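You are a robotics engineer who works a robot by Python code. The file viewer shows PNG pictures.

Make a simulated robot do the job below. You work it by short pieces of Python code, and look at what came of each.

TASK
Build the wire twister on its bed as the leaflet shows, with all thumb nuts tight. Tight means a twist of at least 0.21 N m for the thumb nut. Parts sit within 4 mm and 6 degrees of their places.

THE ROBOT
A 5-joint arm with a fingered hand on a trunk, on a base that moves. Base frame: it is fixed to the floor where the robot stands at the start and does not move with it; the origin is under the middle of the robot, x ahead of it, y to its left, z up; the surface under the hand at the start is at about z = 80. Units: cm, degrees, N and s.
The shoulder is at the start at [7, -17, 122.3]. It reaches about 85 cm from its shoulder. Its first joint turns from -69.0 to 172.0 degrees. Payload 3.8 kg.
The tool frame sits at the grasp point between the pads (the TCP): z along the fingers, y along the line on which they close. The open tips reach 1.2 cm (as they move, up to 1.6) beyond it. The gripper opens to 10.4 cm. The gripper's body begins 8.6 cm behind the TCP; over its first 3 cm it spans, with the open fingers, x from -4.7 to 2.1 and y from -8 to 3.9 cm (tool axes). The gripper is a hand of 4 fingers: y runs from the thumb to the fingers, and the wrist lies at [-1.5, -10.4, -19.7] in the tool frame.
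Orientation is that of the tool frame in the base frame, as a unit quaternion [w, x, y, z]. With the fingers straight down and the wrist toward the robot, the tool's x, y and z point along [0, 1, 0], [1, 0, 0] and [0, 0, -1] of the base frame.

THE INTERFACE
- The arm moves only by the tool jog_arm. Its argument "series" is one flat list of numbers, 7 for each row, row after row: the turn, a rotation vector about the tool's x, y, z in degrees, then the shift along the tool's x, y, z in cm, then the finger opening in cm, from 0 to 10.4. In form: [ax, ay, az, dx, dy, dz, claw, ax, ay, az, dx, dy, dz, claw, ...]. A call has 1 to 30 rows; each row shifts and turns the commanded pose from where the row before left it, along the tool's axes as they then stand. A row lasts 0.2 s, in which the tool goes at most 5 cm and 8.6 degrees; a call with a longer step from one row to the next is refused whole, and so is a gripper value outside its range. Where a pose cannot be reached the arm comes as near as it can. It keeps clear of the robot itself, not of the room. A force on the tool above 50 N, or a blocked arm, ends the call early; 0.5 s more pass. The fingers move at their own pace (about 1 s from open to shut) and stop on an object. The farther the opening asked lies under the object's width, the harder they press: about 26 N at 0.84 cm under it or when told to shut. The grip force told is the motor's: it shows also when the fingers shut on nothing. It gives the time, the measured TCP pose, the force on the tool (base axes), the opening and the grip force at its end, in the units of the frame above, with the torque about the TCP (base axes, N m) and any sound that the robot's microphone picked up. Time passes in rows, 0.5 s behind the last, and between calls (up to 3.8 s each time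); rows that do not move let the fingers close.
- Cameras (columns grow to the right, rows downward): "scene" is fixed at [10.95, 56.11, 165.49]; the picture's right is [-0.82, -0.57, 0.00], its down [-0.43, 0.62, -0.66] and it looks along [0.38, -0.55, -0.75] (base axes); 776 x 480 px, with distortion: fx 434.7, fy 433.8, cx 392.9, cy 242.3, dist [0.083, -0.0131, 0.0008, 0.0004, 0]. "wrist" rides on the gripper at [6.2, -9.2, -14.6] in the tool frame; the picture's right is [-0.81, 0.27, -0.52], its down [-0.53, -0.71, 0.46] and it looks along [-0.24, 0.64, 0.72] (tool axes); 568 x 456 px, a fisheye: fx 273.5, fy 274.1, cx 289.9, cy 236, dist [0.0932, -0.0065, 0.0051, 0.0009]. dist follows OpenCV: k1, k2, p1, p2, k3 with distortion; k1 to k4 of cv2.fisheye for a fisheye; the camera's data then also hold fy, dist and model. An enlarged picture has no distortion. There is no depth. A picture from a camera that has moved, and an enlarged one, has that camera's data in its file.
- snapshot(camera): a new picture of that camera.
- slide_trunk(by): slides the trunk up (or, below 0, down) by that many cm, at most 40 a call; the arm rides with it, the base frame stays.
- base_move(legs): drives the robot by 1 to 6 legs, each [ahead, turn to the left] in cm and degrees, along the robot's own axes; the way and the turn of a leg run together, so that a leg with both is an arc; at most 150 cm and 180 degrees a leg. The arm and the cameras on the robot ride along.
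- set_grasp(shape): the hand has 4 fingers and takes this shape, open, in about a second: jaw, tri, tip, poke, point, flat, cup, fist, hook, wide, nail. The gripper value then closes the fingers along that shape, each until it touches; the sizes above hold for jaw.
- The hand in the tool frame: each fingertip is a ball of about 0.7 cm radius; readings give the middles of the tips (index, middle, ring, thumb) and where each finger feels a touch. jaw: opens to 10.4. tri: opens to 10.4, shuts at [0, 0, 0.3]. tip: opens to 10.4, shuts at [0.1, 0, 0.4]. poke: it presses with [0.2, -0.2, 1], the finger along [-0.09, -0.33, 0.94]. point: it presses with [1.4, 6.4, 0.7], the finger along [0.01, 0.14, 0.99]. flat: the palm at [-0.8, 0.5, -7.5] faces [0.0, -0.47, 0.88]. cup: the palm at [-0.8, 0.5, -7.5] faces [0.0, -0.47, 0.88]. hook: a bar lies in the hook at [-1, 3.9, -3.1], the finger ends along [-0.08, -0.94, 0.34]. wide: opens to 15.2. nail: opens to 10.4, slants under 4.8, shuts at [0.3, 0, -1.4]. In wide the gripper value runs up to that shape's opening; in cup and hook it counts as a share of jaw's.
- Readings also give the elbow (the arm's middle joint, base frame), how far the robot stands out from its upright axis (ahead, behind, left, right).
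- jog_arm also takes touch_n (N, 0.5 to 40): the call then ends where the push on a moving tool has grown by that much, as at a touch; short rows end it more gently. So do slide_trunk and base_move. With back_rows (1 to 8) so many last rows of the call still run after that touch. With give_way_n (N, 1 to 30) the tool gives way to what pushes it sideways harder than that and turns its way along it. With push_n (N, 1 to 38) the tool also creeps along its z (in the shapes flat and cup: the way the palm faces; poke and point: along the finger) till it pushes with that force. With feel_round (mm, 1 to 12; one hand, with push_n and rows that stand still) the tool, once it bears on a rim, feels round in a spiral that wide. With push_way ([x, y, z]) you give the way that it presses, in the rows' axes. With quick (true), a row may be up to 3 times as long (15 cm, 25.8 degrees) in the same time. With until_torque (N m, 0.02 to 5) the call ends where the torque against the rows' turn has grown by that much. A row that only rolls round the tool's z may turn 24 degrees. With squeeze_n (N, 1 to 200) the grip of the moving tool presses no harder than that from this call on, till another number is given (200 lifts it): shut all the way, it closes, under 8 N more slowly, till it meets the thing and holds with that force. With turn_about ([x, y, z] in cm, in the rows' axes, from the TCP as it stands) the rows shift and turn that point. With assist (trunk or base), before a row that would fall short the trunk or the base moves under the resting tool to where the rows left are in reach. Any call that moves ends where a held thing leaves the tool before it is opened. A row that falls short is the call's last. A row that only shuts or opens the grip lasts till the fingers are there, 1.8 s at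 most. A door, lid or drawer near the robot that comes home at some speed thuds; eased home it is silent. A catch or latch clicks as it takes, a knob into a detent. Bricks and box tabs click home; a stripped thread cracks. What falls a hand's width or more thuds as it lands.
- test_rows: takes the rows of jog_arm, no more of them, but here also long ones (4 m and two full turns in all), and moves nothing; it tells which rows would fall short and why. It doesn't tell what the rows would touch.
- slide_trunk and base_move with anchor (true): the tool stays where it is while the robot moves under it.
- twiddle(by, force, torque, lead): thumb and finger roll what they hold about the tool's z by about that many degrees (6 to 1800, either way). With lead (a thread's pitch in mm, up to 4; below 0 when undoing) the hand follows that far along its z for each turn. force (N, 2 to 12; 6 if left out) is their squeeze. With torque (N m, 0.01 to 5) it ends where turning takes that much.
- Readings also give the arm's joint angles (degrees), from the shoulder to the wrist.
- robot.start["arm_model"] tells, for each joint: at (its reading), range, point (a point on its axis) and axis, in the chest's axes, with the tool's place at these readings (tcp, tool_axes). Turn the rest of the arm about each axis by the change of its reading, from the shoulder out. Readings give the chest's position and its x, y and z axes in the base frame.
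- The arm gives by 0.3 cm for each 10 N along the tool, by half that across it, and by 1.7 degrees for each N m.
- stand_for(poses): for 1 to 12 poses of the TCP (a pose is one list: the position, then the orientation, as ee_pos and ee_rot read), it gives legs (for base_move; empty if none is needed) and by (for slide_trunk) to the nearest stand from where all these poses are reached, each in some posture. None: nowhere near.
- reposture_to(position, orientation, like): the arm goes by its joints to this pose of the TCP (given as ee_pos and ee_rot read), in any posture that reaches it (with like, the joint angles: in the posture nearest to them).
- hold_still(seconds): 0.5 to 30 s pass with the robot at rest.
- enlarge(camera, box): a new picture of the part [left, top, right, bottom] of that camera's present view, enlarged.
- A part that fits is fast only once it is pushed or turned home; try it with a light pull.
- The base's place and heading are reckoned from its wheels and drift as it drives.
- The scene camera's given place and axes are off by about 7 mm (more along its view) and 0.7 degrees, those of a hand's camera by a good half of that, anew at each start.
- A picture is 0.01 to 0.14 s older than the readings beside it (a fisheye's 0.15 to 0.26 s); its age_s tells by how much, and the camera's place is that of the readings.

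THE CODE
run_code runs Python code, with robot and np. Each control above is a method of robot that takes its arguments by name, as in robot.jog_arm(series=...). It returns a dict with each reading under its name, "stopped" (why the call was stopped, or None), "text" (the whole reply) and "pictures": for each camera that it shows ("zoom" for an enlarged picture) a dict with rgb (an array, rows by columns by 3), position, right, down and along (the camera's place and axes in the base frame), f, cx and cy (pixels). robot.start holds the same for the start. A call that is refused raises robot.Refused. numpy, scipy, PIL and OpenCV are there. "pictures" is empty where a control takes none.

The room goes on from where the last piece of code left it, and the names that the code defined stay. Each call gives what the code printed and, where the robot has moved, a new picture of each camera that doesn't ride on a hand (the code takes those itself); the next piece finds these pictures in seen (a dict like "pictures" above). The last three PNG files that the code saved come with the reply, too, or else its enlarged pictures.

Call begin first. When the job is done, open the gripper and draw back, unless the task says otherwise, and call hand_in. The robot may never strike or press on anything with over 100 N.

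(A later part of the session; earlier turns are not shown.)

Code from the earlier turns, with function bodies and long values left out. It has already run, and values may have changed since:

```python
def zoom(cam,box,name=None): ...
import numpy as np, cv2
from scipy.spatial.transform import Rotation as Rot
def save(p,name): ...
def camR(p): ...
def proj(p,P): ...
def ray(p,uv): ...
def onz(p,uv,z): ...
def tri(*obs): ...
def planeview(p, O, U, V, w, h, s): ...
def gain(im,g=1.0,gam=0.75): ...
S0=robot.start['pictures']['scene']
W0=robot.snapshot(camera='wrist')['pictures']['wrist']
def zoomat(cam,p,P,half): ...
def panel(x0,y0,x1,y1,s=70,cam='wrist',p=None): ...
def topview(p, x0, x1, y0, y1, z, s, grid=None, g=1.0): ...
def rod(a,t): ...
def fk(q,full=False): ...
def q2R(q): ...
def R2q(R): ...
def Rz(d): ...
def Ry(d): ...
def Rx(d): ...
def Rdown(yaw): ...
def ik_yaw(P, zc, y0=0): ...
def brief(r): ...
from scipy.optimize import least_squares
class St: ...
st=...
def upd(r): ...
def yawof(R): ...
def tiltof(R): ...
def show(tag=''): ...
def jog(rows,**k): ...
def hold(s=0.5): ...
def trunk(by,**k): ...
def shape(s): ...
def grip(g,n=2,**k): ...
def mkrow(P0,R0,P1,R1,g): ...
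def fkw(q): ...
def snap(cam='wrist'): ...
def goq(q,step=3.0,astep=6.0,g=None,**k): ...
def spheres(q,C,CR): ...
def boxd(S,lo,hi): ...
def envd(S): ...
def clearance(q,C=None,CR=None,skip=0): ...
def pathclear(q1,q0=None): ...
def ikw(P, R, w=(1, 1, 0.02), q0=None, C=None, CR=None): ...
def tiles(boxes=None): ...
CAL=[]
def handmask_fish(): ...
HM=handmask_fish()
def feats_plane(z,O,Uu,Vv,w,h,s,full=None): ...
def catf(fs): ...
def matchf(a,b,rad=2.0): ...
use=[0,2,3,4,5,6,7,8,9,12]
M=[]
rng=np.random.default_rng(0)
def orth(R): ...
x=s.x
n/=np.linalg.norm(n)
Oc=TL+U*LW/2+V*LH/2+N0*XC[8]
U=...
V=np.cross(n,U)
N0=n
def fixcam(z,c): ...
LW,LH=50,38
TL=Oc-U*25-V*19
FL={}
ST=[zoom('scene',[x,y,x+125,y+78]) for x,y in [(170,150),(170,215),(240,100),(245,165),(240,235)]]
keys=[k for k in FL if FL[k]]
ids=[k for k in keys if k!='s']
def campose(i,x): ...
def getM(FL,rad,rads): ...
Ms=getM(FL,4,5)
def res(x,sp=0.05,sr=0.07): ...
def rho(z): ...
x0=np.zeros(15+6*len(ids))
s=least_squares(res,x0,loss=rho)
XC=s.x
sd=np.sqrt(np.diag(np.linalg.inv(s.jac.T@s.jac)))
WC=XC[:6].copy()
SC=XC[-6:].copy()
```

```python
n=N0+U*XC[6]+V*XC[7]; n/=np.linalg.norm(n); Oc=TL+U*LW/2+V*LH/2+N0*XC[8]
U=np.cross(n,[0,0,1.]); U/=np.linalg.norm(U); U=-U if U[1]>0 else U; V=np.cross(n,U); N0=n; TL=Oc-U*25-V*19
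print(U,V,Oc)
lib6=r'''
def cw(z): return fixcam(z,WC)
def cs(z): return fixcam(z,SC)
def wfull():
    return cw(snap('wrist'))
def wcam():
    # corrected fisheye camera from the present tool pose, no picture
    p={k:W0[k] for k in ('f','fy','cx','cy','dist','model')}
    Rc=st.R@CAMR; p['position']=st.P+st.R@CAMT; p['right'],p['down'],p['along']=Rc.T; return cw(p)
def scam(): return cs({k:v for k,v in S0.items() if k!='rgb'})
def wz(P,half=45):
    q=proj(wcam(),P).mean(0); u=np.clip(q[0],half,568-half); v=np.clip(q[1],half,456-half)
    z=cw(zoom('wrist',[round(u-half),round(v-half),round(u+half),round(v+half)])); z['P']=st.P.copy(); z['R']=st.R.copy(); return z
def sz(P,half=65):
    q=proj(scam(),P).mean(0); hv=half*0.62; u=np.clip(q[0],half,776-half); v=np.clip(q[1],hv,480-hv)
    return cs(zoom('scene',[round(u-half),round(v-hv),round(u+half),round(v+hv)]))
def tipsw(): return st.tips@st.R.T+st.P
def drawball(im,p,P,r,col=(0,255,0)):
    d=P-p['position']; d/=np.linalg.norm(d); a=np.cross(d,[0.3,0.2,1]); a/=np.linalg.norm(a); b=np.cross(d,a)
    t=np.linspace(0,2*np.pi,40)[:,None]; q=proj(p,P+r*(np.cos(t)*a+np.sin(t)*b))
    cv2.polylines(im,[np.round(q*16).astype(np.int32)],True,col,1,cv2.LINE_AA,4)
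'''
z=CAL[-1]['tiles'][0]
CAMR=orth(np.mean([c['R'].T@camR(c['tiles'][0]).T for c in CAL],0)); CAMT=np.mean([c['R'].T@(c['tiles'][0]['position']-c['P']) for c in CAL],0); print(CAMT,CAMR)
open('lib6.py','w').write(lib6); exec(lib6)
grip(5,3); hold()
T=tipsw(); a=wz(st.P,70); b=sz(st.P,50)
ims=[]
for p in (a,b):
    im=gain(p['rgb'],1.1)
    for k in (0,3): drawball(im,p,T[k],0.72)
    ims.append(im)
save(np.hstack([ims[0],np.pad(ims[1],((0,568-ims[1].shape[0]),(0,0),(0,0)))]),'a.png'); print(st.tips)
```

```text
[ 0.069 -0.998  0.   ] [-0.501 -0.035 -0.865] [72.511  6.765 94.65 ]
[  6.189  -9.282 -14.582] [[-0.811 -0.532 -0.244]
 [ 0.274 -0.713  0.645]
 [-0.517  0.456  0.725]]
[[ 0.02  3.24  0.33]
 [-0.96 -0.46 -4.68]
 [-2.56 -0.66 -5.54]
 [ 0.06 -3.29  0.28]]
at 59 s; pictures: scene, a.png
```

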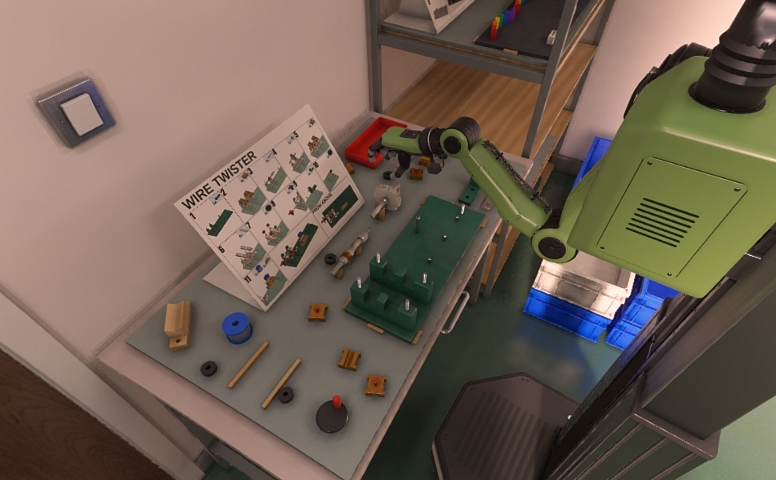

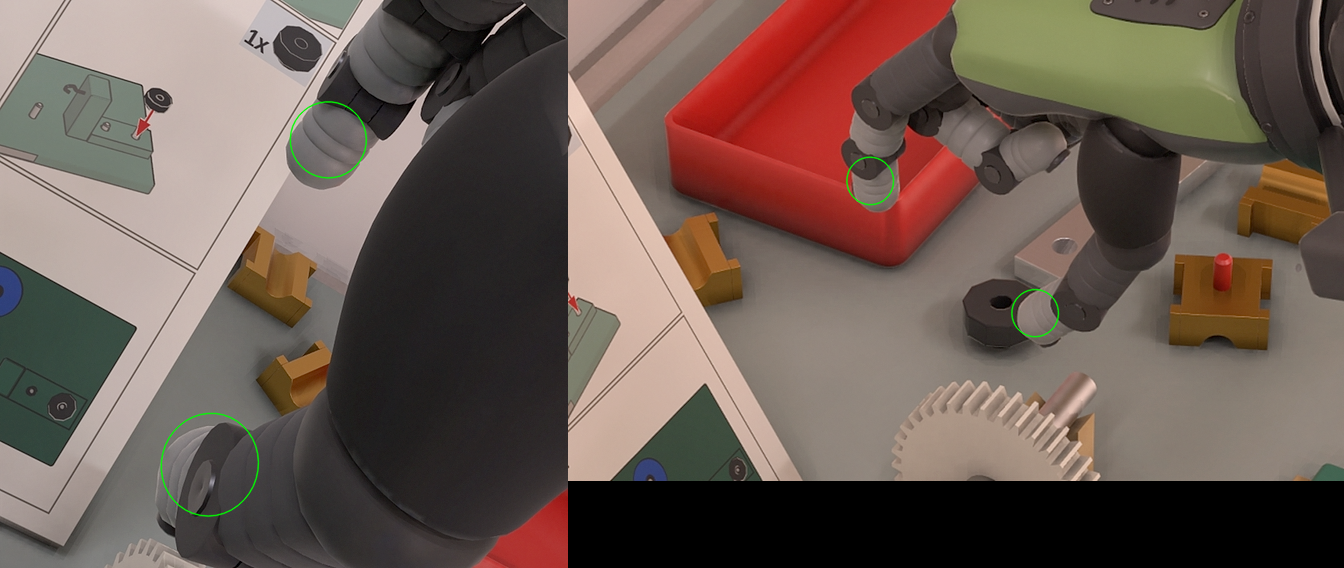

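```python
lib7=r'''
def mosaic(ps,x0,x1,y0,y1,z,s,grid=None,yaw=0,g=1.1):
    W,H=int(round((y1-y0)*s)),int(round((x1-x0)*s)); u,v=np.meshgrid(np.arange(W)/s,np.arange(H)/s)
    P=np.c_[(x1-v).ravel(),(y1-u).ravel(),np.full(W*H,z)]
    out=np.zeros((H,W,3),np.uint8); best=np.zeros((H,W))
    for p in ps:
        q=proj(p,P).astype(np.float32); hh,ww=p['rgb'].shape[:2]
        m=np.minimum(np.minimum(q[:,0],ww-1-q[:,0]),np.minimum(q[:,1],hh-1-q[:,1])); m=np.where(((P-p['position'])@p['along'])>1,m,-1)
        sc=np.where(m>0,p['f']+np.minimum(m,50),0).reshape(H,W)
        im=cv2.remap(p['rgb'].astype(np.uint8),q[:,0].reshape(H,W),q[:,1].reshape(H,W),cv2.INTER_CUBIC)
        k=sc>best; out[k]=im[k]; best[k]=sc[k]
    im=gain(out,g)
    if grid:
        for x in np.arange(np.ceil(x0/grid)*grid,x1,grid):
            v=int(round((x1-x)*s)); cv2.putText(im,'%g'%x,(2,v+4),0,0.45,(255,255,0),1)
            for y in np.arange(np.ceil(y0/grid)*grid,y1,grid):
                u=int(round((y1-y)*s)); cv2.drawMarker(im,(u,v),(0,255,255),cv2.MARKER_CROSS,5,1)
        for y in np.arange(np.ceil(y0/grid)*grid,y1,grid):
            u=int(round((y1-y)*s)); cv2.putText(im,'%g'%y,(u-10,14),0,0.45,(255,255,0),1)
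    return im
def look(ps,P,half,n=300,g=1.1,f=None):
    # virtual pinhole aimed at P from the place of ps[0], upright; half = half width in cm at P
    if isinstance(ps,dict): ps=[ps]
    o=np.asarray(ps[0]['position'],float); d=np.asarray(P,float)-o; L=np.linalg.norm(d); d/=L
    r=np.cross(d,[0,0,1.]); r/=np.linalg.norm(r); dn=np.cross(d,r)
    c=dict(position=o,right=r,down=dn,along=d,f=n/2*L/half,cx=(n-1)/2,cy=(n-1)/2)
    u,v=np.meshgrid(np.arange(n),np.arange(n)); Q=o+L*(d+((u.reshape(-1,1)-c['cx'])*r+(v.reshape(-1,1)-c['cy'])*dn)/c['f'])
    out=np.zeros((n,n,3),np.uint8); best=np.zeros((n,n))
    for p in ps:
        q=proj(p,Q).astype(np.float32); hh,ww=p['rgb'].shape[:2]
        m=np.minimum(np.minimum(q[:,0],ww-1-q[:,0]),np.minimum(q[:,1],hh-1-q[:,1])); m=np.where(((Q-o)@p['along'])>1,m,-1)
        sc=np.where(m>0,p['f']+np.minimum(m,50),0).reshape(n,n)
        im=cv2.remap(p['rgb'].astype(np.uint8),q[:,0].reshape(n,n),q[:,1].reshape(n,n),cv2.INTER_CUBIC)
        k=sc>best; out[k]=im[k]; best[k]=sc[k]
    c['rgb']=gain(out,g) if g else out; return c
def calv(i): return [cw(z) for z in CAL[i]['tiles']]+[cw(CAL[i]['full'])]
'''
open('lib7.py','w').write(lib7); exec(lib7)
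SB=[cs(zoom('scene',[x,y,x+125,y+78])) for x,y in [(325,240),(325,285),(390,185),(370,225),(420,170)]]
save(np.vstack([mosaic(SB,30,57,-35,20,81.2,22,5),mosaic(calv(3),30,57,-35,20,81.2,22,5)]),'a.png')
save(np.vstack([mosaic(calv(2),30,57,-35,20,81.2,22,5),mosaic(calv(9),30,57,-35,20,81.2,22,5)]),'b.png')
```

```text
at 59 s; pictures: a.png, b.png
```

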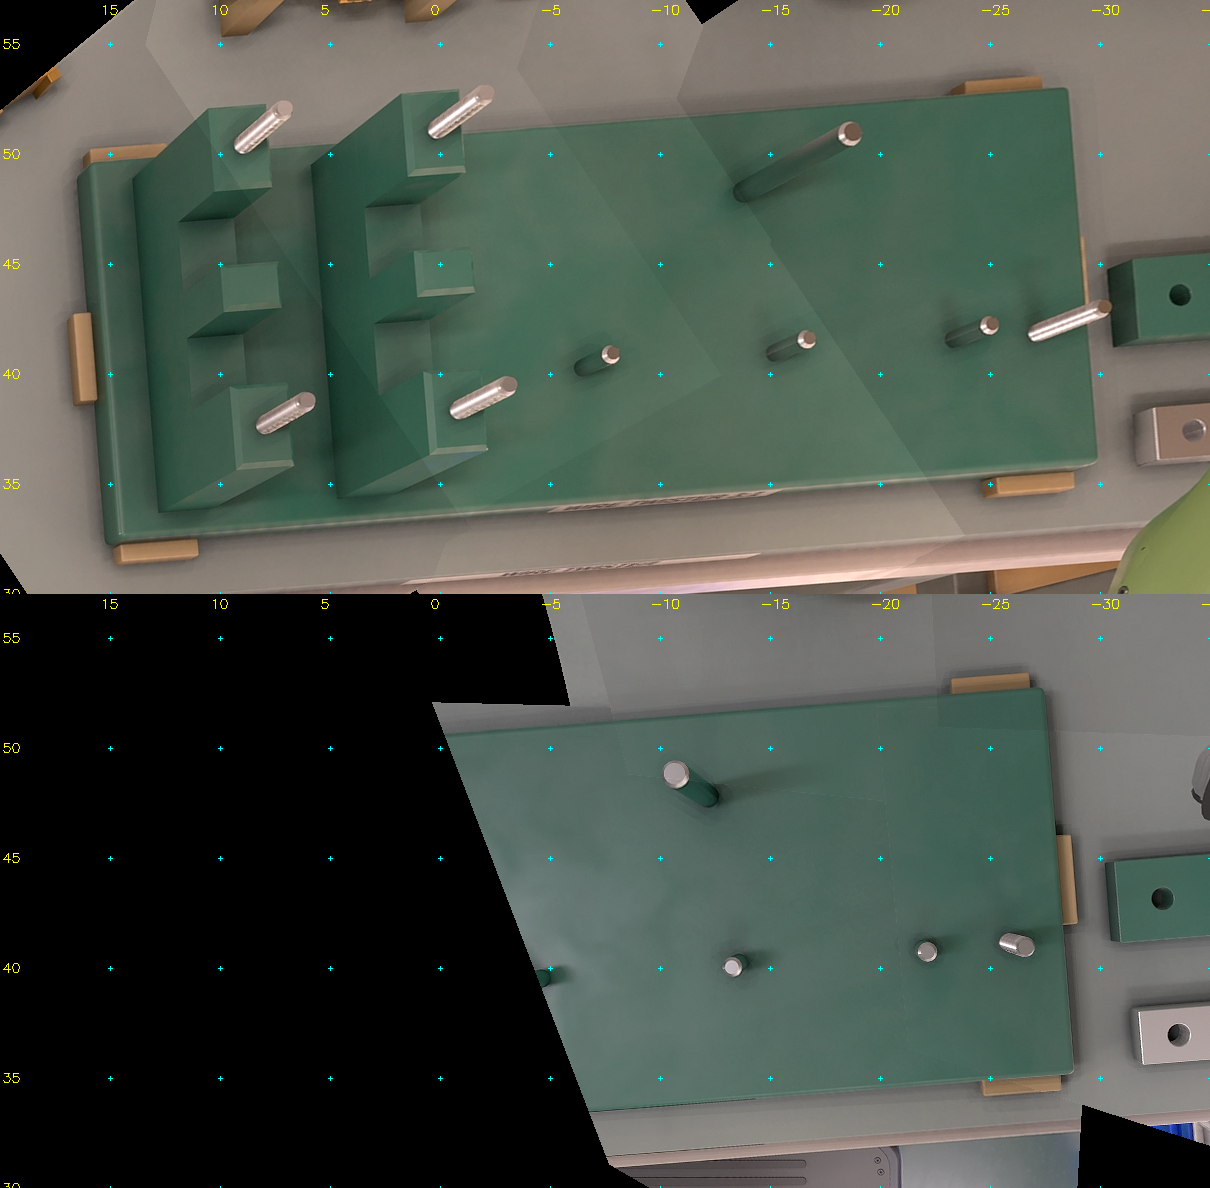

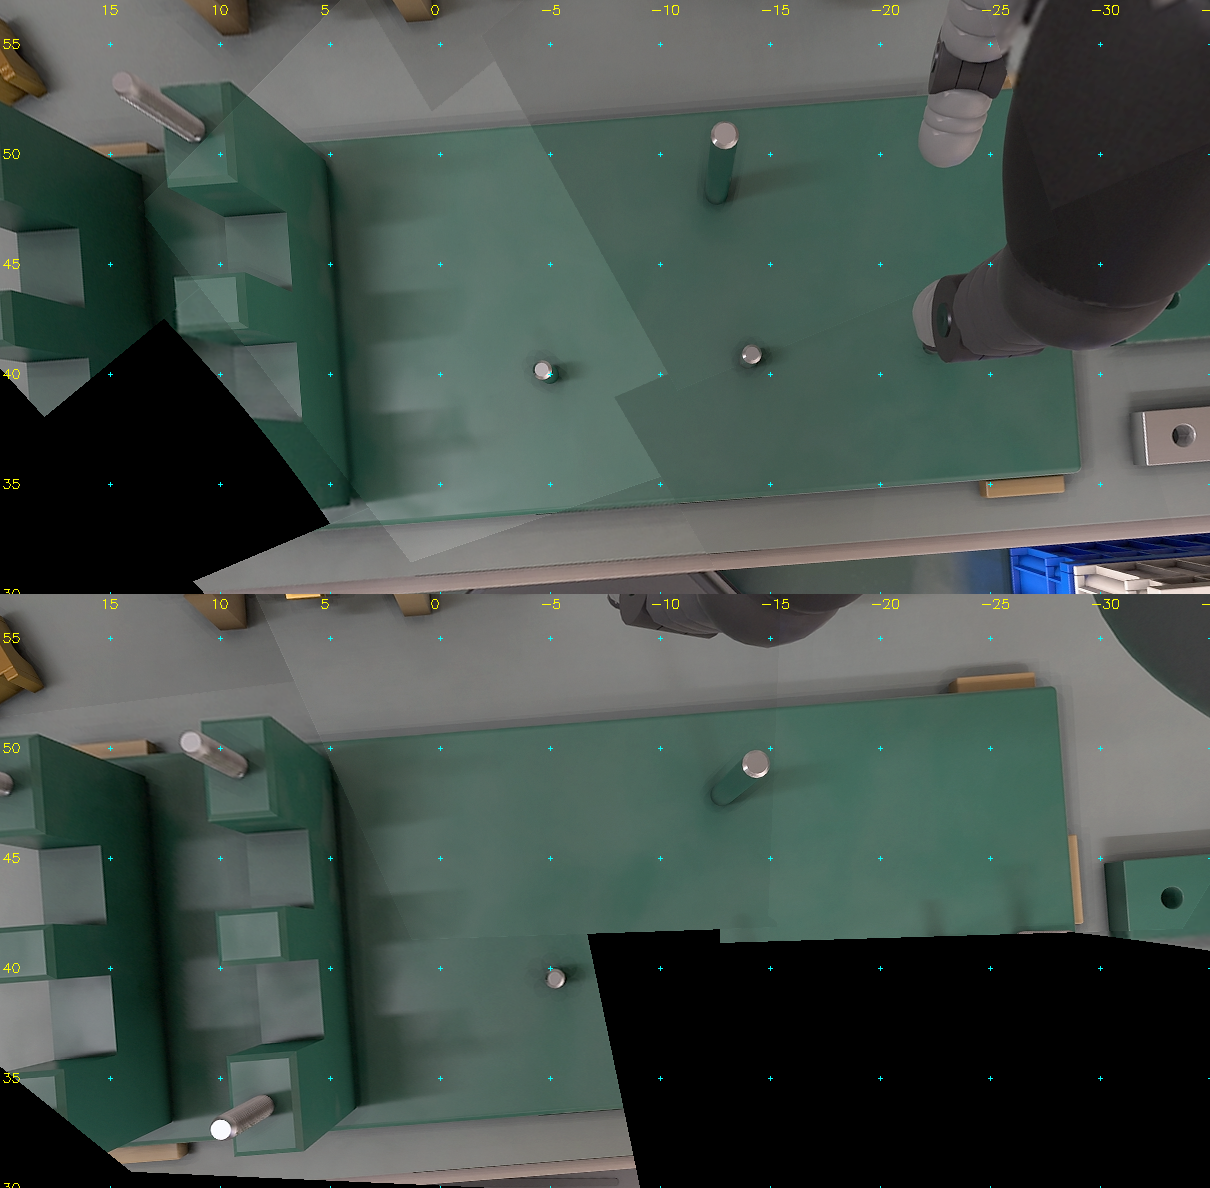

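```python
def mp(u,v,x1=57,y1=20,s=22,z=81.2): return np.array([x1-v/s,y1-u/s,z])
def tri2(obs):
    A=np.zeros((3,3)); b=np.zeros(3); rs=[]
    for o,P in obs:
        d=P-o; d=d/np.linalg.norm(d); M=np.eye(3)-np.outer(d,d); A+=M; b+=M@o; rs.append((o,M))
    P=np.linalg.solve(A,b); return P,np.array([np.linalg.norm(M@(P-o)) for o,M in rs])
os_=SB[0]['position']; o3=calv(3)[0]['position']; o2=calv(2)[0]['position']; o9=calv(9)[0]['position']
D={'spool':[(os_,mp(850,133)),(o3,mp(676,773-594)),(o2,mp(724,135)),(o9,mp(756,763-594))],
'p1':[(os_,mp(611,354)),(o2,mp(542,370)),(o9,mp(556,978-594))],
'p2':[(os_,mp(807,340)),(o3,mp(733,967-594)),(o2,mp(752,354))],
'p3':[(os_,mp(989,325)),(o3,mp(927,951-594))],
's5':[(os_,mp(1103,307)),(o3,mp(1025,946-594))],
'sFR':[(os_,mp(486,93)),(o2,mp(122,81)),(o9,mp(190,741-594))],
'sNR':[(os_,mp(509,384)),(o9,mp(220,1130-594))],
'cFR':[(os_,mp(1068,88)),(o3,mp(1043,688-594)),(o9,mp(1056,687-594))],
'cNR':[(os_,mp(1097,460)),(o3,mp(1074,1072-594)),(o2,mp(1081,468))],
'midpost':[(os_,mp(445,269)),(o2,mp(205,301)),(o9,mp(250,937-594))],
'slotfar_corner':[(o2,mp(287,212)),(o9,mp(308,829-594))],
'slotfar_corner2':[(o2,mp(291,288)),(o9,mp(313,905-594))],
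'slotnear_corner':[(o2,mp(296,342)),(o9,mp(319,960-594))],
'slotnear_corner2':[(o2,mp(302,420)),(o9,mp(324,1038-594))],
'studbase':[(os_,mp(436,131)),(o2,mp(197,133)),(o9,mp(239,770-594))],
}
for k,v in D.items():
    P,e=tri2(v); print(k,P,e,'wristonly',tri2([o for o in v if o[0] is not os_])[0] if len(v)>2 else '')
```

```text
spool [ 47.607 -12.475  88.121] [0.021 0.034 0.033 0.02 ] wristonly [ 47.63  -12.471  88.051]
p1 [39.741 -5.295 84.472] [0.024 0.036 0.012] wristonly [39.749 -5.308 84.612]
p2 [ 40.385 -13.865  84.442] [0.05  0.015 0.058] wristonly [ 40.408 -13.855  84.431]
p3 [ 41.008 -21.782  84.478] [0.033 0.033] wristonly 
s5 [ 41.299 -25.439  85.761] [0.042 0.042] wristonly 
sFR [47.243  5.513 92.224] [0.041 0.066 0.06 ] wristonly [47.316  5.605 92.096]
sNR [35.661  4.654 92.304] [0.017 0.017] wristonly 
cFR [ 52.23  -26.962  82.743] [0.033 0.022 0.034] wristonly [ 52.279 -27.005  82.622]
cNR [ 35.683 -28.32   82.671] [0.058 0.029 0.087] wristonly [ 35.721 -28.262  82.76 ]
midpost [41.462  5.115 89.224] [0.023 0.052 0.069] wristonly [41.424  4.955 89.499]
slotfar_corner [45.616  4.239 86.006] [0.058 0.058] wristonly 
slotfar_corner2 [42.667  4.    86.149] [0.051 0.051] wristonly 
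slotnear_corner [40.564  3.688 86.374] [0.057 0.057] wristonly 
slotnear_corner2 [37.599  3.496 86.337] [0.075 0.075] wristonly 
studbase [47.16   5.466 89.17 ] [0.017 0.061 0.071] wristonly [47.14   5.445 89.202]
at 59 s; pictures: none, as the robot has not moved
```

```python
lib8=r'''
QL=np.array([-50,-8,8,-112,-165.]); QH=np.array([150,120,140,112,165.])
def ik6(P,R,b,x0,wr=(1,1,1),zr=(108,148)):
    # b=(x,y,heading); unknown q and chest height
    Rb=Rz(b[2])
    def f(x):
        p,Rr=fk(x[:5]); return np.r_[Rb@p+[b[0],b[1],x[5]]-P,np.degrees(Rot.from_matrix(Rb@Rr@R.T).as_rotvec())*np.array(wr)*0.5]
    lo=np.r_[QL,zr[0]]; hi=np.r_[QH,zr[1]]
    s=least_squares(f,np.clip(x0,lo+.01,hi-.01),bounds=(lo,hi),max_nfev=60); return s.x,np.linalg.norm(s.fun)
'''
open('lib8.py','w').write(lib8); exec(lib8)
# for q2 and q4 given, solve the rest for a vertical tool at z=87
for q2 in [-8,0,15,30,37,45,55,70]:
  for q1 in [-30,-20,-10,0,10,20,35]:
    out=[]
    for q4 in [60,90,120]:
        best=None
        for x0 in ([-q4,60.],[-q4-30,120.],[-q4+30,10.]):
            s=least_squares(lambda x: fk([q1,q2,q4,x[0],x[1]])[1][:,2]-[0,0,-1],x0)
            if s.cost<1e-8 and abs(s.x[0])<113 and abs(s.x[1])<170:
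                p,R=fk([q1,q2,q4,*s.x]); zc=87-p[2]; bear=np.degrees(np.arctan2(p[1],p[0]))
                t='r%.0f phi%.0f yaw%.0f zc%.0f'%(np.hypot(*p[:2]),(yawof(R)-bear+180)%360-180,yawof(R),zc)
                if t not in out and zc<149: out.append(t)
    if out and q2 in(-8,15,30,37,45,55): print(q2,q1,' | '.join(out))
```

```text
-8 -30 r33 phi25 yaw5 zc140
-8 -20 r38 phi24 yaw7 zc137
-8 -10 r42 phi21 yaw9 zc148 | r43 phi24 yaw9 zc134
-8 0 r49 phi21 yaw11 zc143 | r47 phi24 yaw11 zc129
-8 10 r55 phi21 yaw12 zc137 | r50 phi24 yaw12 zc123
-8 20 r59 phi19 yaw13 zc145 | r59 phi21 yaw13 zc130 | r53 phi24 yaw13 zc118
-8 35 r67 phi18 yaw13 zc133 | r64 phi20 yaw13 zc119
15 -30 r39 phi26 yaw-10 zc140
15 -20 r44 phi18 yaw-14 zc137
15 -10 r51 phi16 yaw-18 zc147 | r49 phi12 yaw-18 zc133
15 0 r57 phi10 yaw-21 zc142 | r53 phi8 yaw-21 zc128
15 10 r62 phi5 yaw-23 zc136 | r56 phi4 yaw-23 zc123
15 20 r67 phi5 yaw-25 zc144 | r66 phi2 yaw-25 zc130 | r58 phi2 yaw-25 zc117
15 35 r74 phi1 yaw-25 zc132 | r70 phi-0 yaw-25 zc118
30 -30 r45 phi20 yaw-24 zc138
30 -20 r53 phi15 yaw-34 zc147 | r50 phi-59 yaw-124 zc147 | r49 phi8 yaw-34 zc135
30 -10 r58 phi2 yaw-43 zc144 | r53 phi-67 yaw-126 zc144 | r53 phi-3 yaw-43 zc131
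30 0 r63 phi-7 yaw-50 zc139 | r55 phi-76 yaw-130 zc139 | r56 phi-11 yaw-50 zc126
30 10 r69 phi-8 yaw-54 zc145 | r61 phi-81 yaw-137 zc145 | r66 phi-14 yaw-54 zc133 | r58 phi-17 yaw-54 zc121
30 20 r73 phi-13 yaw-56 zc139 | r63 phi-94 yaw-146 zc139 | r70 phi-18 yaw-56 zc126
30 35 r79 phi-15 yaw-55 zc128 | r72 phi-18 yaw-55 zc115
37 -30 r53 phi-35 yaw-105 zc148 | r52 phi23 yaw-34 zc148 | r46 phi-43 yaw-105 zc137 | r48 phi13 yaw-34 zc137
37 -20 r58 phi3 yaw-51 zc145 | r56 phi-38 yaw-100 zc145 | r52 phi-5 yaw-51 zc133 | r49 phi-44 yaw-100 zc133
37 -10 r61 phi-18 yaw-70 zc141 | r60 phi-39 yaw-95 zc141 | r55 phi-23 yaw-70 zc129
37 0 r67 phi-31 yaw-90 zc147 | r64 phi-39 yaw-90 zc136
37 10 r71 phi-31 yaw-85 zc142 | r69 phi-53 yaw-110 zc142 | r67 phi-38 yaw-85 zc130 | r64 phi-59 yaw-110 zc130
37 20 r75 phi-30 yaw-80 zc136 | r69 phi-74 yaw-129 zc136 | r70 phi-35 yaw-80 zc124
37 35 r80 phi-27 yaw-72 zc125 | r73 phi-30 yaw-72 zc113
45 35 r80 phi-48 yaw-100 zc121
at 59 s; pictures: none, as the robot has not moved
```

```python
SL=[cs(zoom('scene',[x,y,x+125,y+78])) for x,y in [(150,285),(185,340),(290,330),(290,375),(215,285),(200,365)]]
save(mosaic(SL+SB,28,88,12,54,82.2,20,5),'a.png')
save(np.hstack([mosaic(calv(4),50,92,-54,-16,82.2,20,5),mosaic(calv(6),30,72,-56,-22,82.2,20,5)]),'b.png')
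```

```text
at 59 s; pictures: a.png, b.png
```

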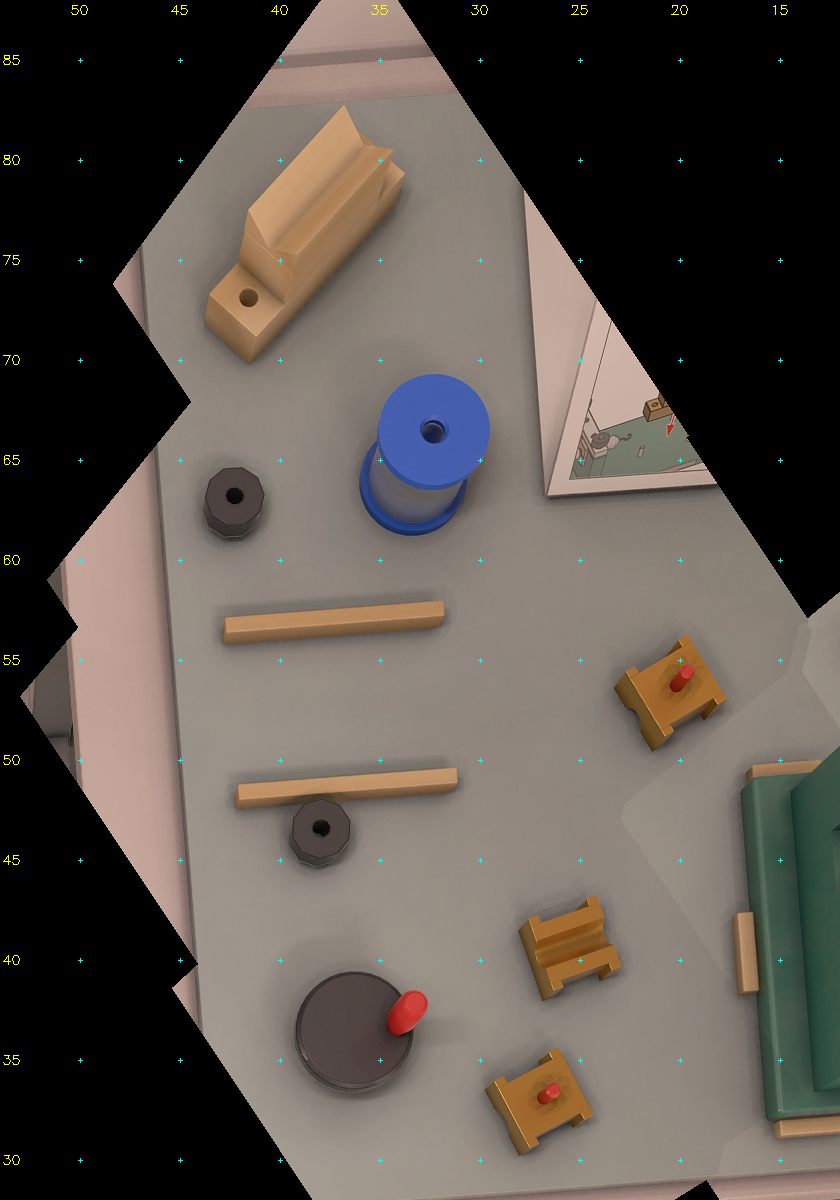

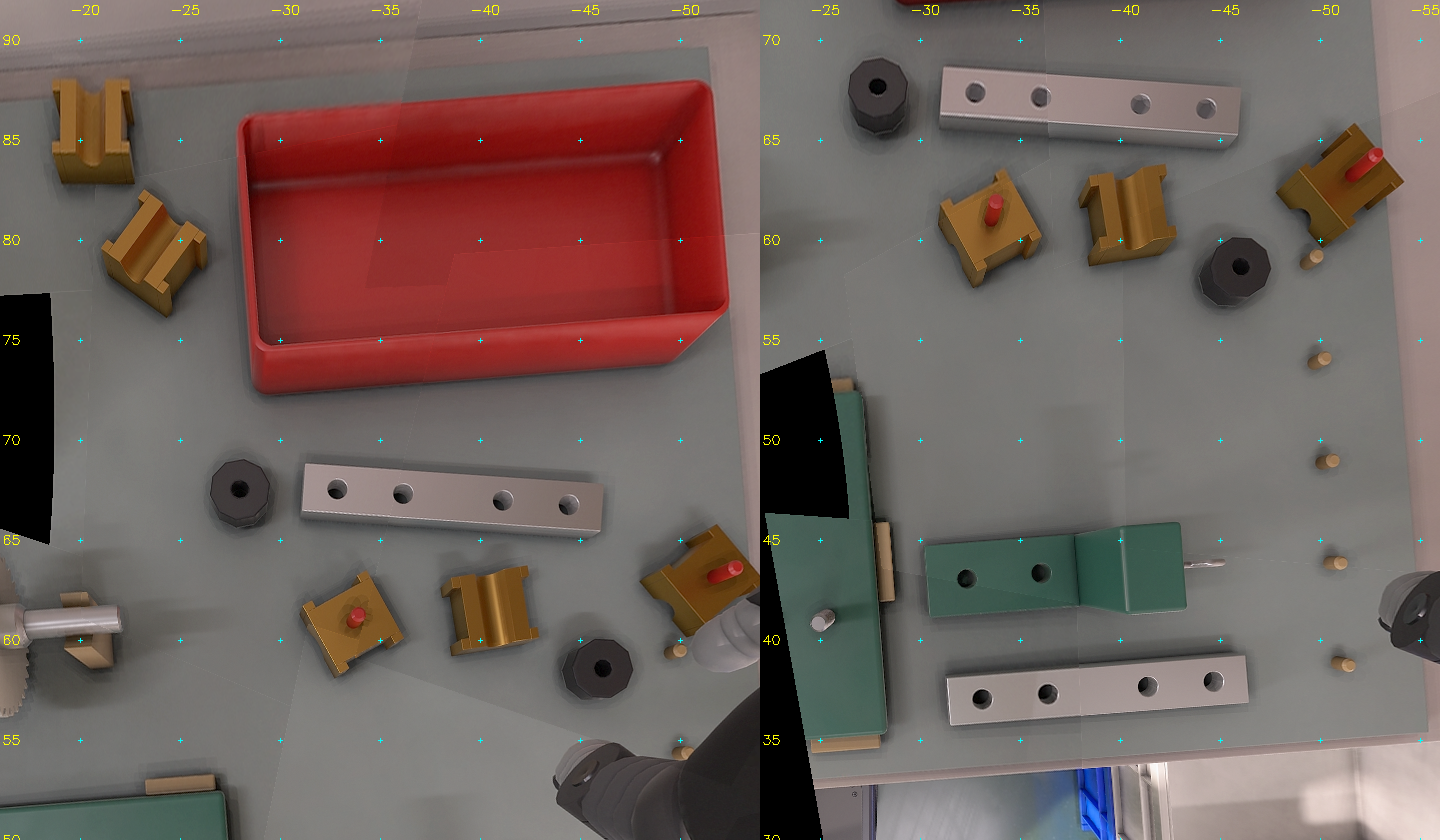

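```python
def base(legs,**k):
    return upd(robot.base_move(legs=[[float(a),float(b)] for a,b in legs],**k))
def bpose(): return np.array([st.C[0],st.C[1],np.degrees(np.arctan2(st.CR[1,0],st.CR[0,0]))])
qv=np.array([25,0,125,-75,0.]); print(fkw(qv)[0],pathclear(qv))
goq(qv); show()
ims=[]
for t in (55,55):
    base([[0,t]]); show(); print(st.b,bpose()); ims.append(gain(snap()['rgb'],1.1))
save(np.hstack(ims),'a.png')
```

```text
[ 61.113 -15.409 116.64 ] (np.float64(16.32010633221991), 'ped', 8)
 P [ 61.17 -15.43 116.73] yaw -0.1 tilt 38.0 q [ 25.2   0.  124.9 -75.1   0.1] zc 132.2 F [-0.5 -0.2 -0.1] gap 4.94 gf 0.1 
 P [ 47.62  41.5  116.68] yaw 55.0 tilt 37.9 q [ 25.1   0.  124.9 -75.    0.1] zc 132.2 F [ 0.  -0.1  0.6] gap 4.94 gf 0.0 
[ 0.29  0.18 55.4 ] [-0.01  -0.    55.158]
 P [ -5.96  62.85 116.73] yaw 109.5 tilt 37.9 q [ 25.1   0.  124.9 -75.1   0.1] zc 132.2 F [ 0.3  1.2 -0.6] gap 4.94 gf 0.0 
[ -0.1   -0.08 109.3 ] [  0.02   0.05 109.64]
at 67 s; pictures: scene, a.png
```

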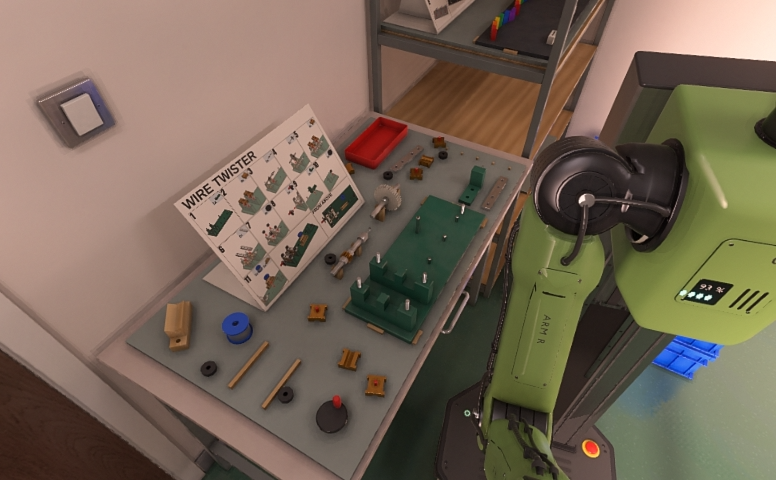

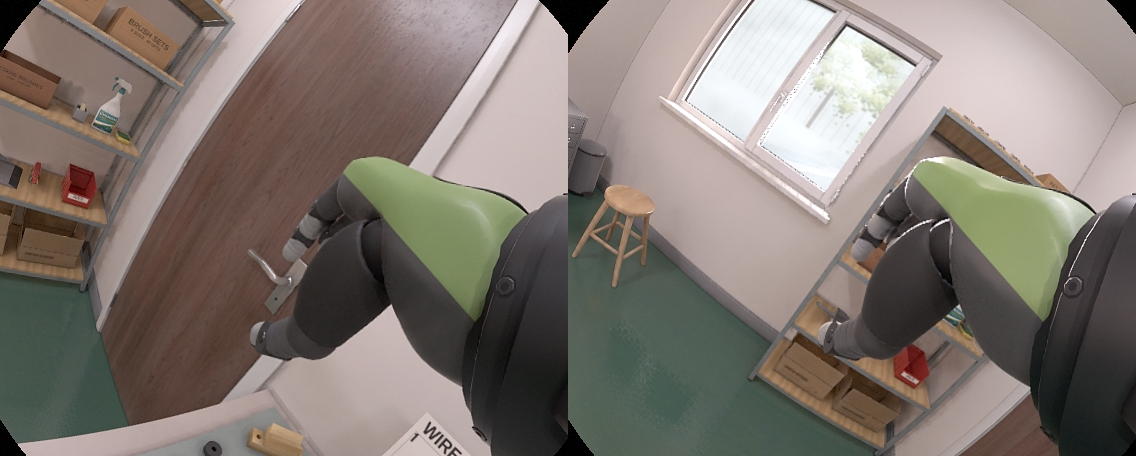

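```python
ims=[]
for q in ([25,0,115,-105,0],[25,0,115,-105,45]):
    goq(q); show(); p=wfull(); ims.append(p)
save(np.hstack([mosaic([p],-200,100,-60,220,0,2,grid=50) for p in ims]),'a.png')
goq([25,0,115,-60,0]); goq([15,0,125,20,0]); show(); p=wfull(); im=gain(p['rgb']); q=proj(p,S0['position'])[0]; print(q,p['position']); cv2.circle(im,tuple(q.astype(int)),15,(0,255,0),1); save(im,'b.png')
goq(qv); show()
```

```text
P [ -3.65  56.37 102.47] yaw 109.6 tilt 2.0 q [  25.    -0.1  115.  -104.8    0. ] zc 132.2 F [-0.2  0.2  0.4] gap 4.94 gf 0.1 
 P [ -6.04  57.46 103.7 ] yaw 74.6 tilt 25.9 q [  25.2    0.1  115.1 -105.4   45. ] zc 132.2 F [-0.2  1.   0.2] gap 4.94 gf 0.1 
 P [ -2.19  52.28 139.26] yaw -70.4 tilt 123.1 q [ 14.6   0.  124.8  20.7   0. ] zc 132.2 F [0.3 0.3 0.1] gap 4.94 gf 0.1 
[348.11  239.758] [ -5.118  43.694 124.219]
 P [ -5.77  62.58 116.74] yaw 109.8 tilt 38.1 q [ 25.1  -0.1 125.5 -75.5  -0.3] zc 132.1 F [ 1.1  0.7 -0.3] gap 4.94 gf 0.0
at 81 s; pictures: scene, a.png, b.png
```

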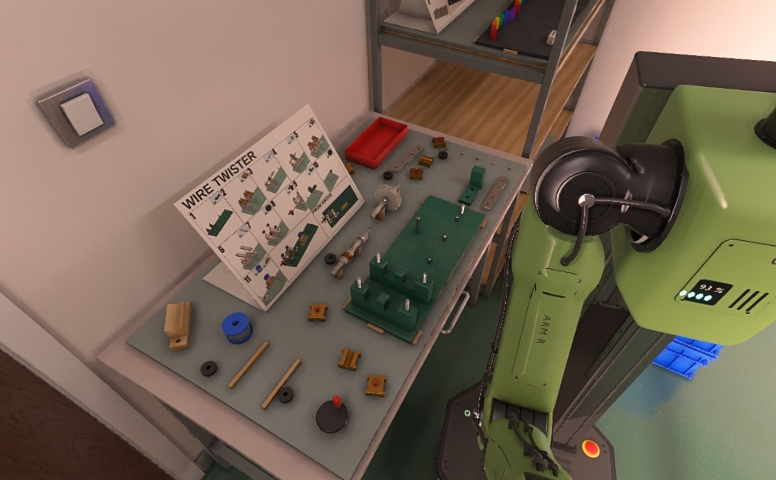

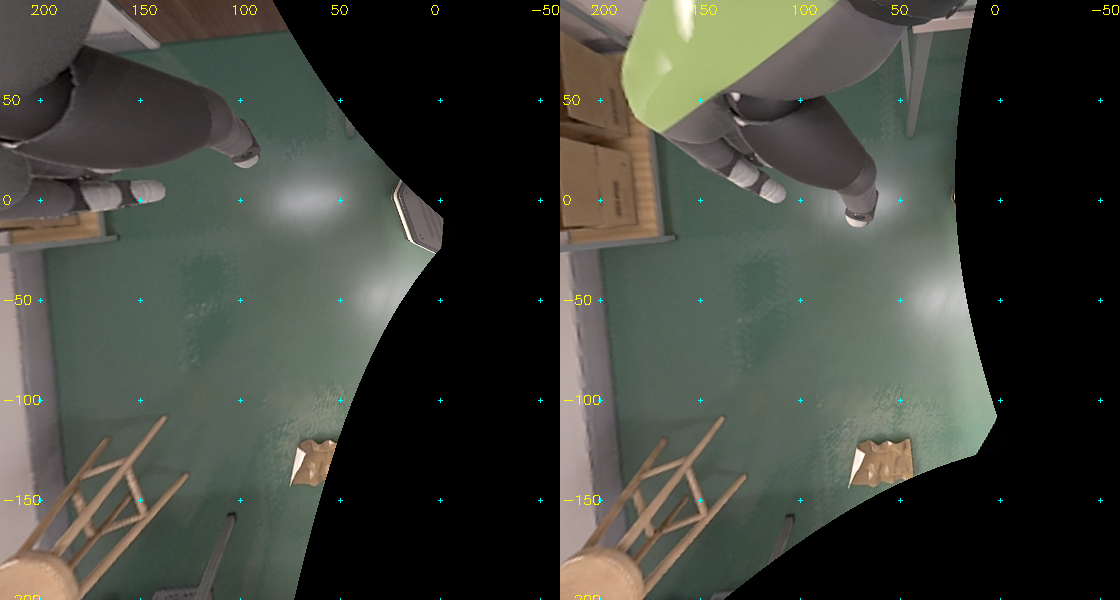

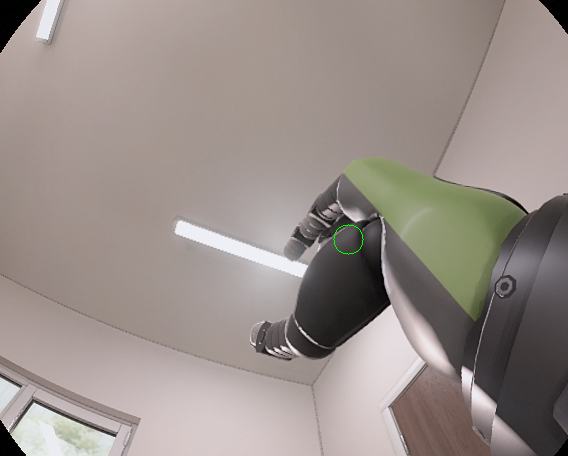

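```python
goq([15,0,125,-10,0]); p=wfull(); im=gain(p['rgb']); q=proj(p,S0['position'])[0]; cv2.circle(im,tuple(q.astype(int)),15,(0,255,0),1); save(cv2.resize(im,None,fx=.7,fy=.7),'b.png')
goq(qv); base([[0,-bpose()[2]]]); show(); print(bpose())
lib9=r'''
from scipy.ndimage import map_coordinates, gaussian_filter1d
# a model: dict(segs=[(P0,P1)], cyls=[(P0,P1,r)], circs=[(C,axis,r)], boxes=[(lo,hi)]) in its own frame
def boxedges(lo,hi,which='all'):
    (x0,y0,z0),(x1,y1,z1)=lo,hi; c=[(x0,y0),(x1,y0),(x1,y1),(x0,y1)]; s=[]
    for i in range(4):
        a,b=c[i],c[(i+1)%4]
        if 't' in which or which=='all': s.append(((*a,z1),(*b,z1)))
        if 'b' in which or which=='all': s.append(((*a,z0),(*b,z0)))
        if 'v' in which or which=='all': s.append(((*a,z0),(*a,z1)))
    return s
def samples(m,o,step,ns=None):
    # o: camera place in model frame. returns points, tangents, counts
    P=[];T=[];N=[];k=0
    segs=[(np.array(a,float),np.array(b,float)) for a,b in m.get('segs',[])]
    for a,b,r in m.get('cyls',[]):
        a=np.array(a,float); b=np.array(b,float); t=(b-a)/np.linalg.norm(b-a); d=o-a; d=d-t*(d@t); L=np.linalg.norm(d); d/=L; e=np.cross(t,d); c=min(r/L,1); s=np.sqrt(1-c*c)
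        for sg in (1,-1): off=r*(c*d+sg*s*e); segs.append((a+off,b+off))
    for a,b in segs:
        L=np.linalg.norm(b-a); n=max(2,int(L/step)) if ns is None else ns[k]; k+=1; N.append(n)
        t=(np.arange(n)+0.5)/n; t=0.5+(t-0.5)*max(0.5,1-0.15/L); P.append(a+(b-a)*t[:,None]); T.append(np.tile((b-a)/L,(n,1)))
    for c in m.get('circs',[]):
        C,ax,r=c[:3]; ax=np.array(ax,float); u=np.cross(ax,[0.0,1,0.0] if abs(ax[1])<0.9 else [0,0,1.]); u/=np.linalg.norm(u); v=np.cross(ax,u)
        a0,a1=c[3] if len(c)>3 else (0,360)
        n=max(10,int(np.radians(a1-a0)*r/step)) if ns is None else ns[k]; k+=1; N.append(n); t=np.radians(a0+(a1-a0)*(np.arange(n)[:,None]+.5)/n)
        P.append(np.array(C)+r*(np.cos(t)*u+np.sin(t)*v)); T.append(-np.sin(t)*u+np.cos(t)*v)
    return np.vstack(P),np.vstack(T),N
def hidden(P,o,boxes,eps=0.04):
    h=np.zeros(len(P),bool); d=o-P; d=np.where(np.abs(d)<1e-9,1e-9,d)
    for lo,hi in boxes:
        t0=(np.array(lo)+eps-P)/d; t1=(np.array(hi)-eps-P)/d
        tn=np.minimum(t0,t1).max(1); tf=np.maximum(t0,t1).min(1); h|=(tf>np.maximum(tn,0))&(tn<1)
    return h
def fishuv(p,Pw):
    c={k:W0[k] for k in ('f','fy','cx','cy','dist','model')}; c.update({k:p[k] for k in ('position','right','down','along')}); return proj(c,Pw)
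def visible(p,m,R,t,step,mask=True):
    o=R.T@(p['position']-t); P,T,N=samples(m,o,step); Pw=P@R.T+t; q=proj(p,Pw); h,w=p['rgb'].shape[:2]
    ok=~hidden(P,o,m.get('boxes',[]))&(q[:,0]>4)&(q[:,0]<w-5)&(q[:,1]>4)&(q[:,1]<h-5)&((Pw-p['position'])@p['along']>1)
    if mask and np.linalg.norm(p['position']-S0['position'])>3:
        f=fishuv(p,Pw); hm=p.get('hm',HM); ok&=hm[np.clip(f[:,1],0,455).astype(int),np.clip(f[:,0],0,567).astype(int)]==0
    return Pw,T@R.T,N,ok
def findedges(p,Pw,Tw,rad_cm,thr=2.0):
    if 'sm' not in p: p['sm']=cv2.GaussianBlur((np.asarray(p['rgb'],np.float32)/255)**0.7*255,(0,0),0.8)
    q=proj(p,Pw); t=proj(p,Pw+Tw*0.02)-q; tl=np.linalg.norm(t,axis=1); t/=tl[:,None]+1e-9; n=np.c_[-t[:,1],t[:,0]]
    sc=p['f']/np.median((Pw-p['position'])@p['along']); K=int(np.clip(rad_cm*sc,2,60))+2; k=np.arange(-K,K+1)
    prof=0
    for a in (-3,-1.5,0,1.5,3):
        X=(q[:,None,:]+n[:,None,:]*k[None,:,None]+t[:,None,:]*a).astype(np.float32)
        prof=prof+cv2.remap(p['sm'],X[...,0],X[...,1],cv2.INTER_LINEAR,borderMode=cv2.BORDER_REPLICATE)/5
    g=np.linalg.norm(prof[:,2:]-prof[:,:-2],axis=2)/2/1.73; kk=k[1:-1]
    pk=np.zeros_like(g,bool); pk[:,1:-1]=(g[:,1:-1]>=g[:,:-2])&(g[:,1:-1]>=g[:,2:])
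    sco=np.where(pk,np.sqrt(g)*np.exp(-0.5*(kk/(0.8*K))**2),0); j=np.clip(sco.argmax(1),1,g.shape[1]-2); i=np.arange(len(j))
    den=g[i,j-1]-2*g[i,j]+g[i,j+1]; off=kk[j]+np.clip(0.5*(g[i,j-1]-g[i,j+1])/np.where(np.abs(den)<1e-6,-1e-6,den),-1,1)
    good=(g[i,j]>thr*0.5)&(sco[i,j]>0)&(tl>0.02*sc*0.2)
    return q+n*off[:,None],n,good,sc,np.clip(g[i,j]/(2*thr),0.2,1)
def efit(cams,fn,x0,sig,rads=(0.4,0.25,0.12,0.06),step=0.25,mask=True,verbose=True):
    # fn(x,i)->(model,R,t) for camera i
    x=np.array(x0,float); x0=x.copy(); sig=np.array(sig,float)
    for rad in rads:
        obs=[]
        for i,p in enumerate(cams):
            m,R,t=fn(x,i); Pw,Tw,N,ok=visible(p,m,R,t,step,mask)
            if ok.sum()<3: continue
            e,n,good,sc,w=findedges(p,Pw[ok],Tw[ok],rad); idx=np.where(ok)[0][good]
            if len(idx): obs.append((i,N,idx,e[good],n[good],sc,w[good]))
        def f(x):
            out=[]
            for i,N,idx,e,n,sc,w in obs:
                p=cams[i]; m,R,t=fn(x,i); P,_,_=samples(m,R.T@(p['position']-t),step,N)
                r=((proj(p,P[idx]@R.T+t)-e)*n).sum(1)/sc; c=max(rad*0.35,0.02)
                out.append(np.sign(r)*np.sqrt(np.log1p((r/c)**2)*w)*c/0.05)
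            return np.concatenate(out+[(x-x0)/sig])
        s=least_squares(f,x,max_nfev=15); x=s.x
    r=s.fun[:-len(x)]*0.05; sd=np.sqrt(np.diag(np.linalg.inv(s.jac.T@s.jac)))
    if verbose: print('fit n=%d med=%.3f'%(len(r),np.median(np.abs(r))),'x',x,'sd',sd)
    return x
def overlay(p,m,R,t,im=None,col=(0,255,0),step=0.08,mask=False):
    im=np.array(p['rgb'],np.uint8).copy() if im is None else im
    Pw,Tw,N,ok=visible(p,m,R,t,step,mask)
    for u,v in np.round(proj(p,Pw[ok])).astype(int): im[v,u]=col
    return im
def bedmodel(d):
    segs=[];boxes=[];cyls=[];circs=[]
    zb,zf,zt,ch,th=d['zb'],d['zf'],d['zt'],d['ch'],d['th']/2
    boxes.append(((-8.5,-22,81),(8.5,22,zb)))
    for Y in (d['y1'],d['y2']):
        boxes.append(((-d['xo'],Y-th,zb),(d['xo'],Y+th,zf)))
        for x0,x1 in ((-d['xo'],-d['xb']),(-d['xa'],d['xa']),(d['xb'],d['xo'])):
            boxes.append(((x0,Y-th,zb),(x1,Y+th,zt-ch))); boxes.append(((x0+ch,Y-th+ch,zb),(x1-ch,Y+th-ch,zt)))
            segs+=boxedges((x0,Y-th,zf),(x1,Y+th,zt-ch),'tv')+boxedges((x0+ch,Y-th+ch,zf),(x1-ch,Y+th-ch,zt),'t')
        for x0,x1 in ((-d['xb'],-d['xa']),(d['xa'],d['xb'])): segs+=boxedges((x0,Y-th,zf),(x1,Y+th,zf),'t')
        segs+=boxedges((-d['xo'],Y-th,zb),(d['xo'],Y+th,zf),'bv')
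        for X in (-d['xs'],d['xs']): cyls.append(((X,Y,zt+0.1),(X,Y,d['zs']-0.2),d['rs'])); boxes.append(((X-.3,Y-.3,zt),(X+.3,Y+.3,d['zs'])))
    for X,Y,z,r in ((d['xp'],d['yp1'],d['zp'],d['rp']),(d['xp'],d['yp2'],d['zp'],d['rp']),(d['xp'],d['yp3'],d['zp'],d['rp']),(d['xsp'],d['ysp'],d['zsp'],d['rsp'])):
        cyls.append(((X,Y,zb+0.1),(X,Y,z-0.2),r)); circs.append(((X,Y,z-0.13),(0,0,1),r))
    cyls.append(((d['xp'],d['yp4'],zb+0.1),(d['xp'],d['yp4'],d['zs5']-0.2),d['rs']))
    segs+=boxedges((-d['bx'],d['by0'],zb-0.1),(d['bx'],d['by1'],zb-0.1),'t')
    return dict(segs=segs,boxes=boxes,cyls=cyls,circs=circs)
'''
open('lib9.py','w').write(lib9); exec(lib9)
BD=dict(zb=82.7,zf=86.15,zt=89.2,ch=0.25,th=2.4,y1=19,y2=11,xo=7.5,xa=1.0,xb=4.0,xs=5.8,zs=92.25,rs=0.39,xp=-2.5,yp1=0.8,yp2=-7.8,yp3=-15.75,yp4=-19.4,zp=84.47,rp=0.4,xsp=4.8,ysp=-7.0,zsp=88.1,rsp=0.5,zs5=85.8,bx=8.5,by0=-22,by1=22)
BP=np.array([41.46,5.1,0])-Rz(4.4)@[0,11,0]; print(BP)
ims=[overlay(c,bedmodel(BD),Rz(4.4),BP) for c in (look(SB,[41.5,9,87],10,650),look(calv(9),[41.5,7,87],10,650))]
save(np.hstack(ims),'a.png')
```

```text
P [ 61.04 -16.53 116.72] yaw -1.0 tilt 38.2 q [ 25.    0.1 124.8 -74.5   0.1] zc 132.1 F [0.3 1.4 0.4] gap 4.94 gf 0.0 
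[-0.01   0.05  -0.911]
[42.304 -5.868  0.   ]
at 92 s; pictures: scene, b.png, a.png
```

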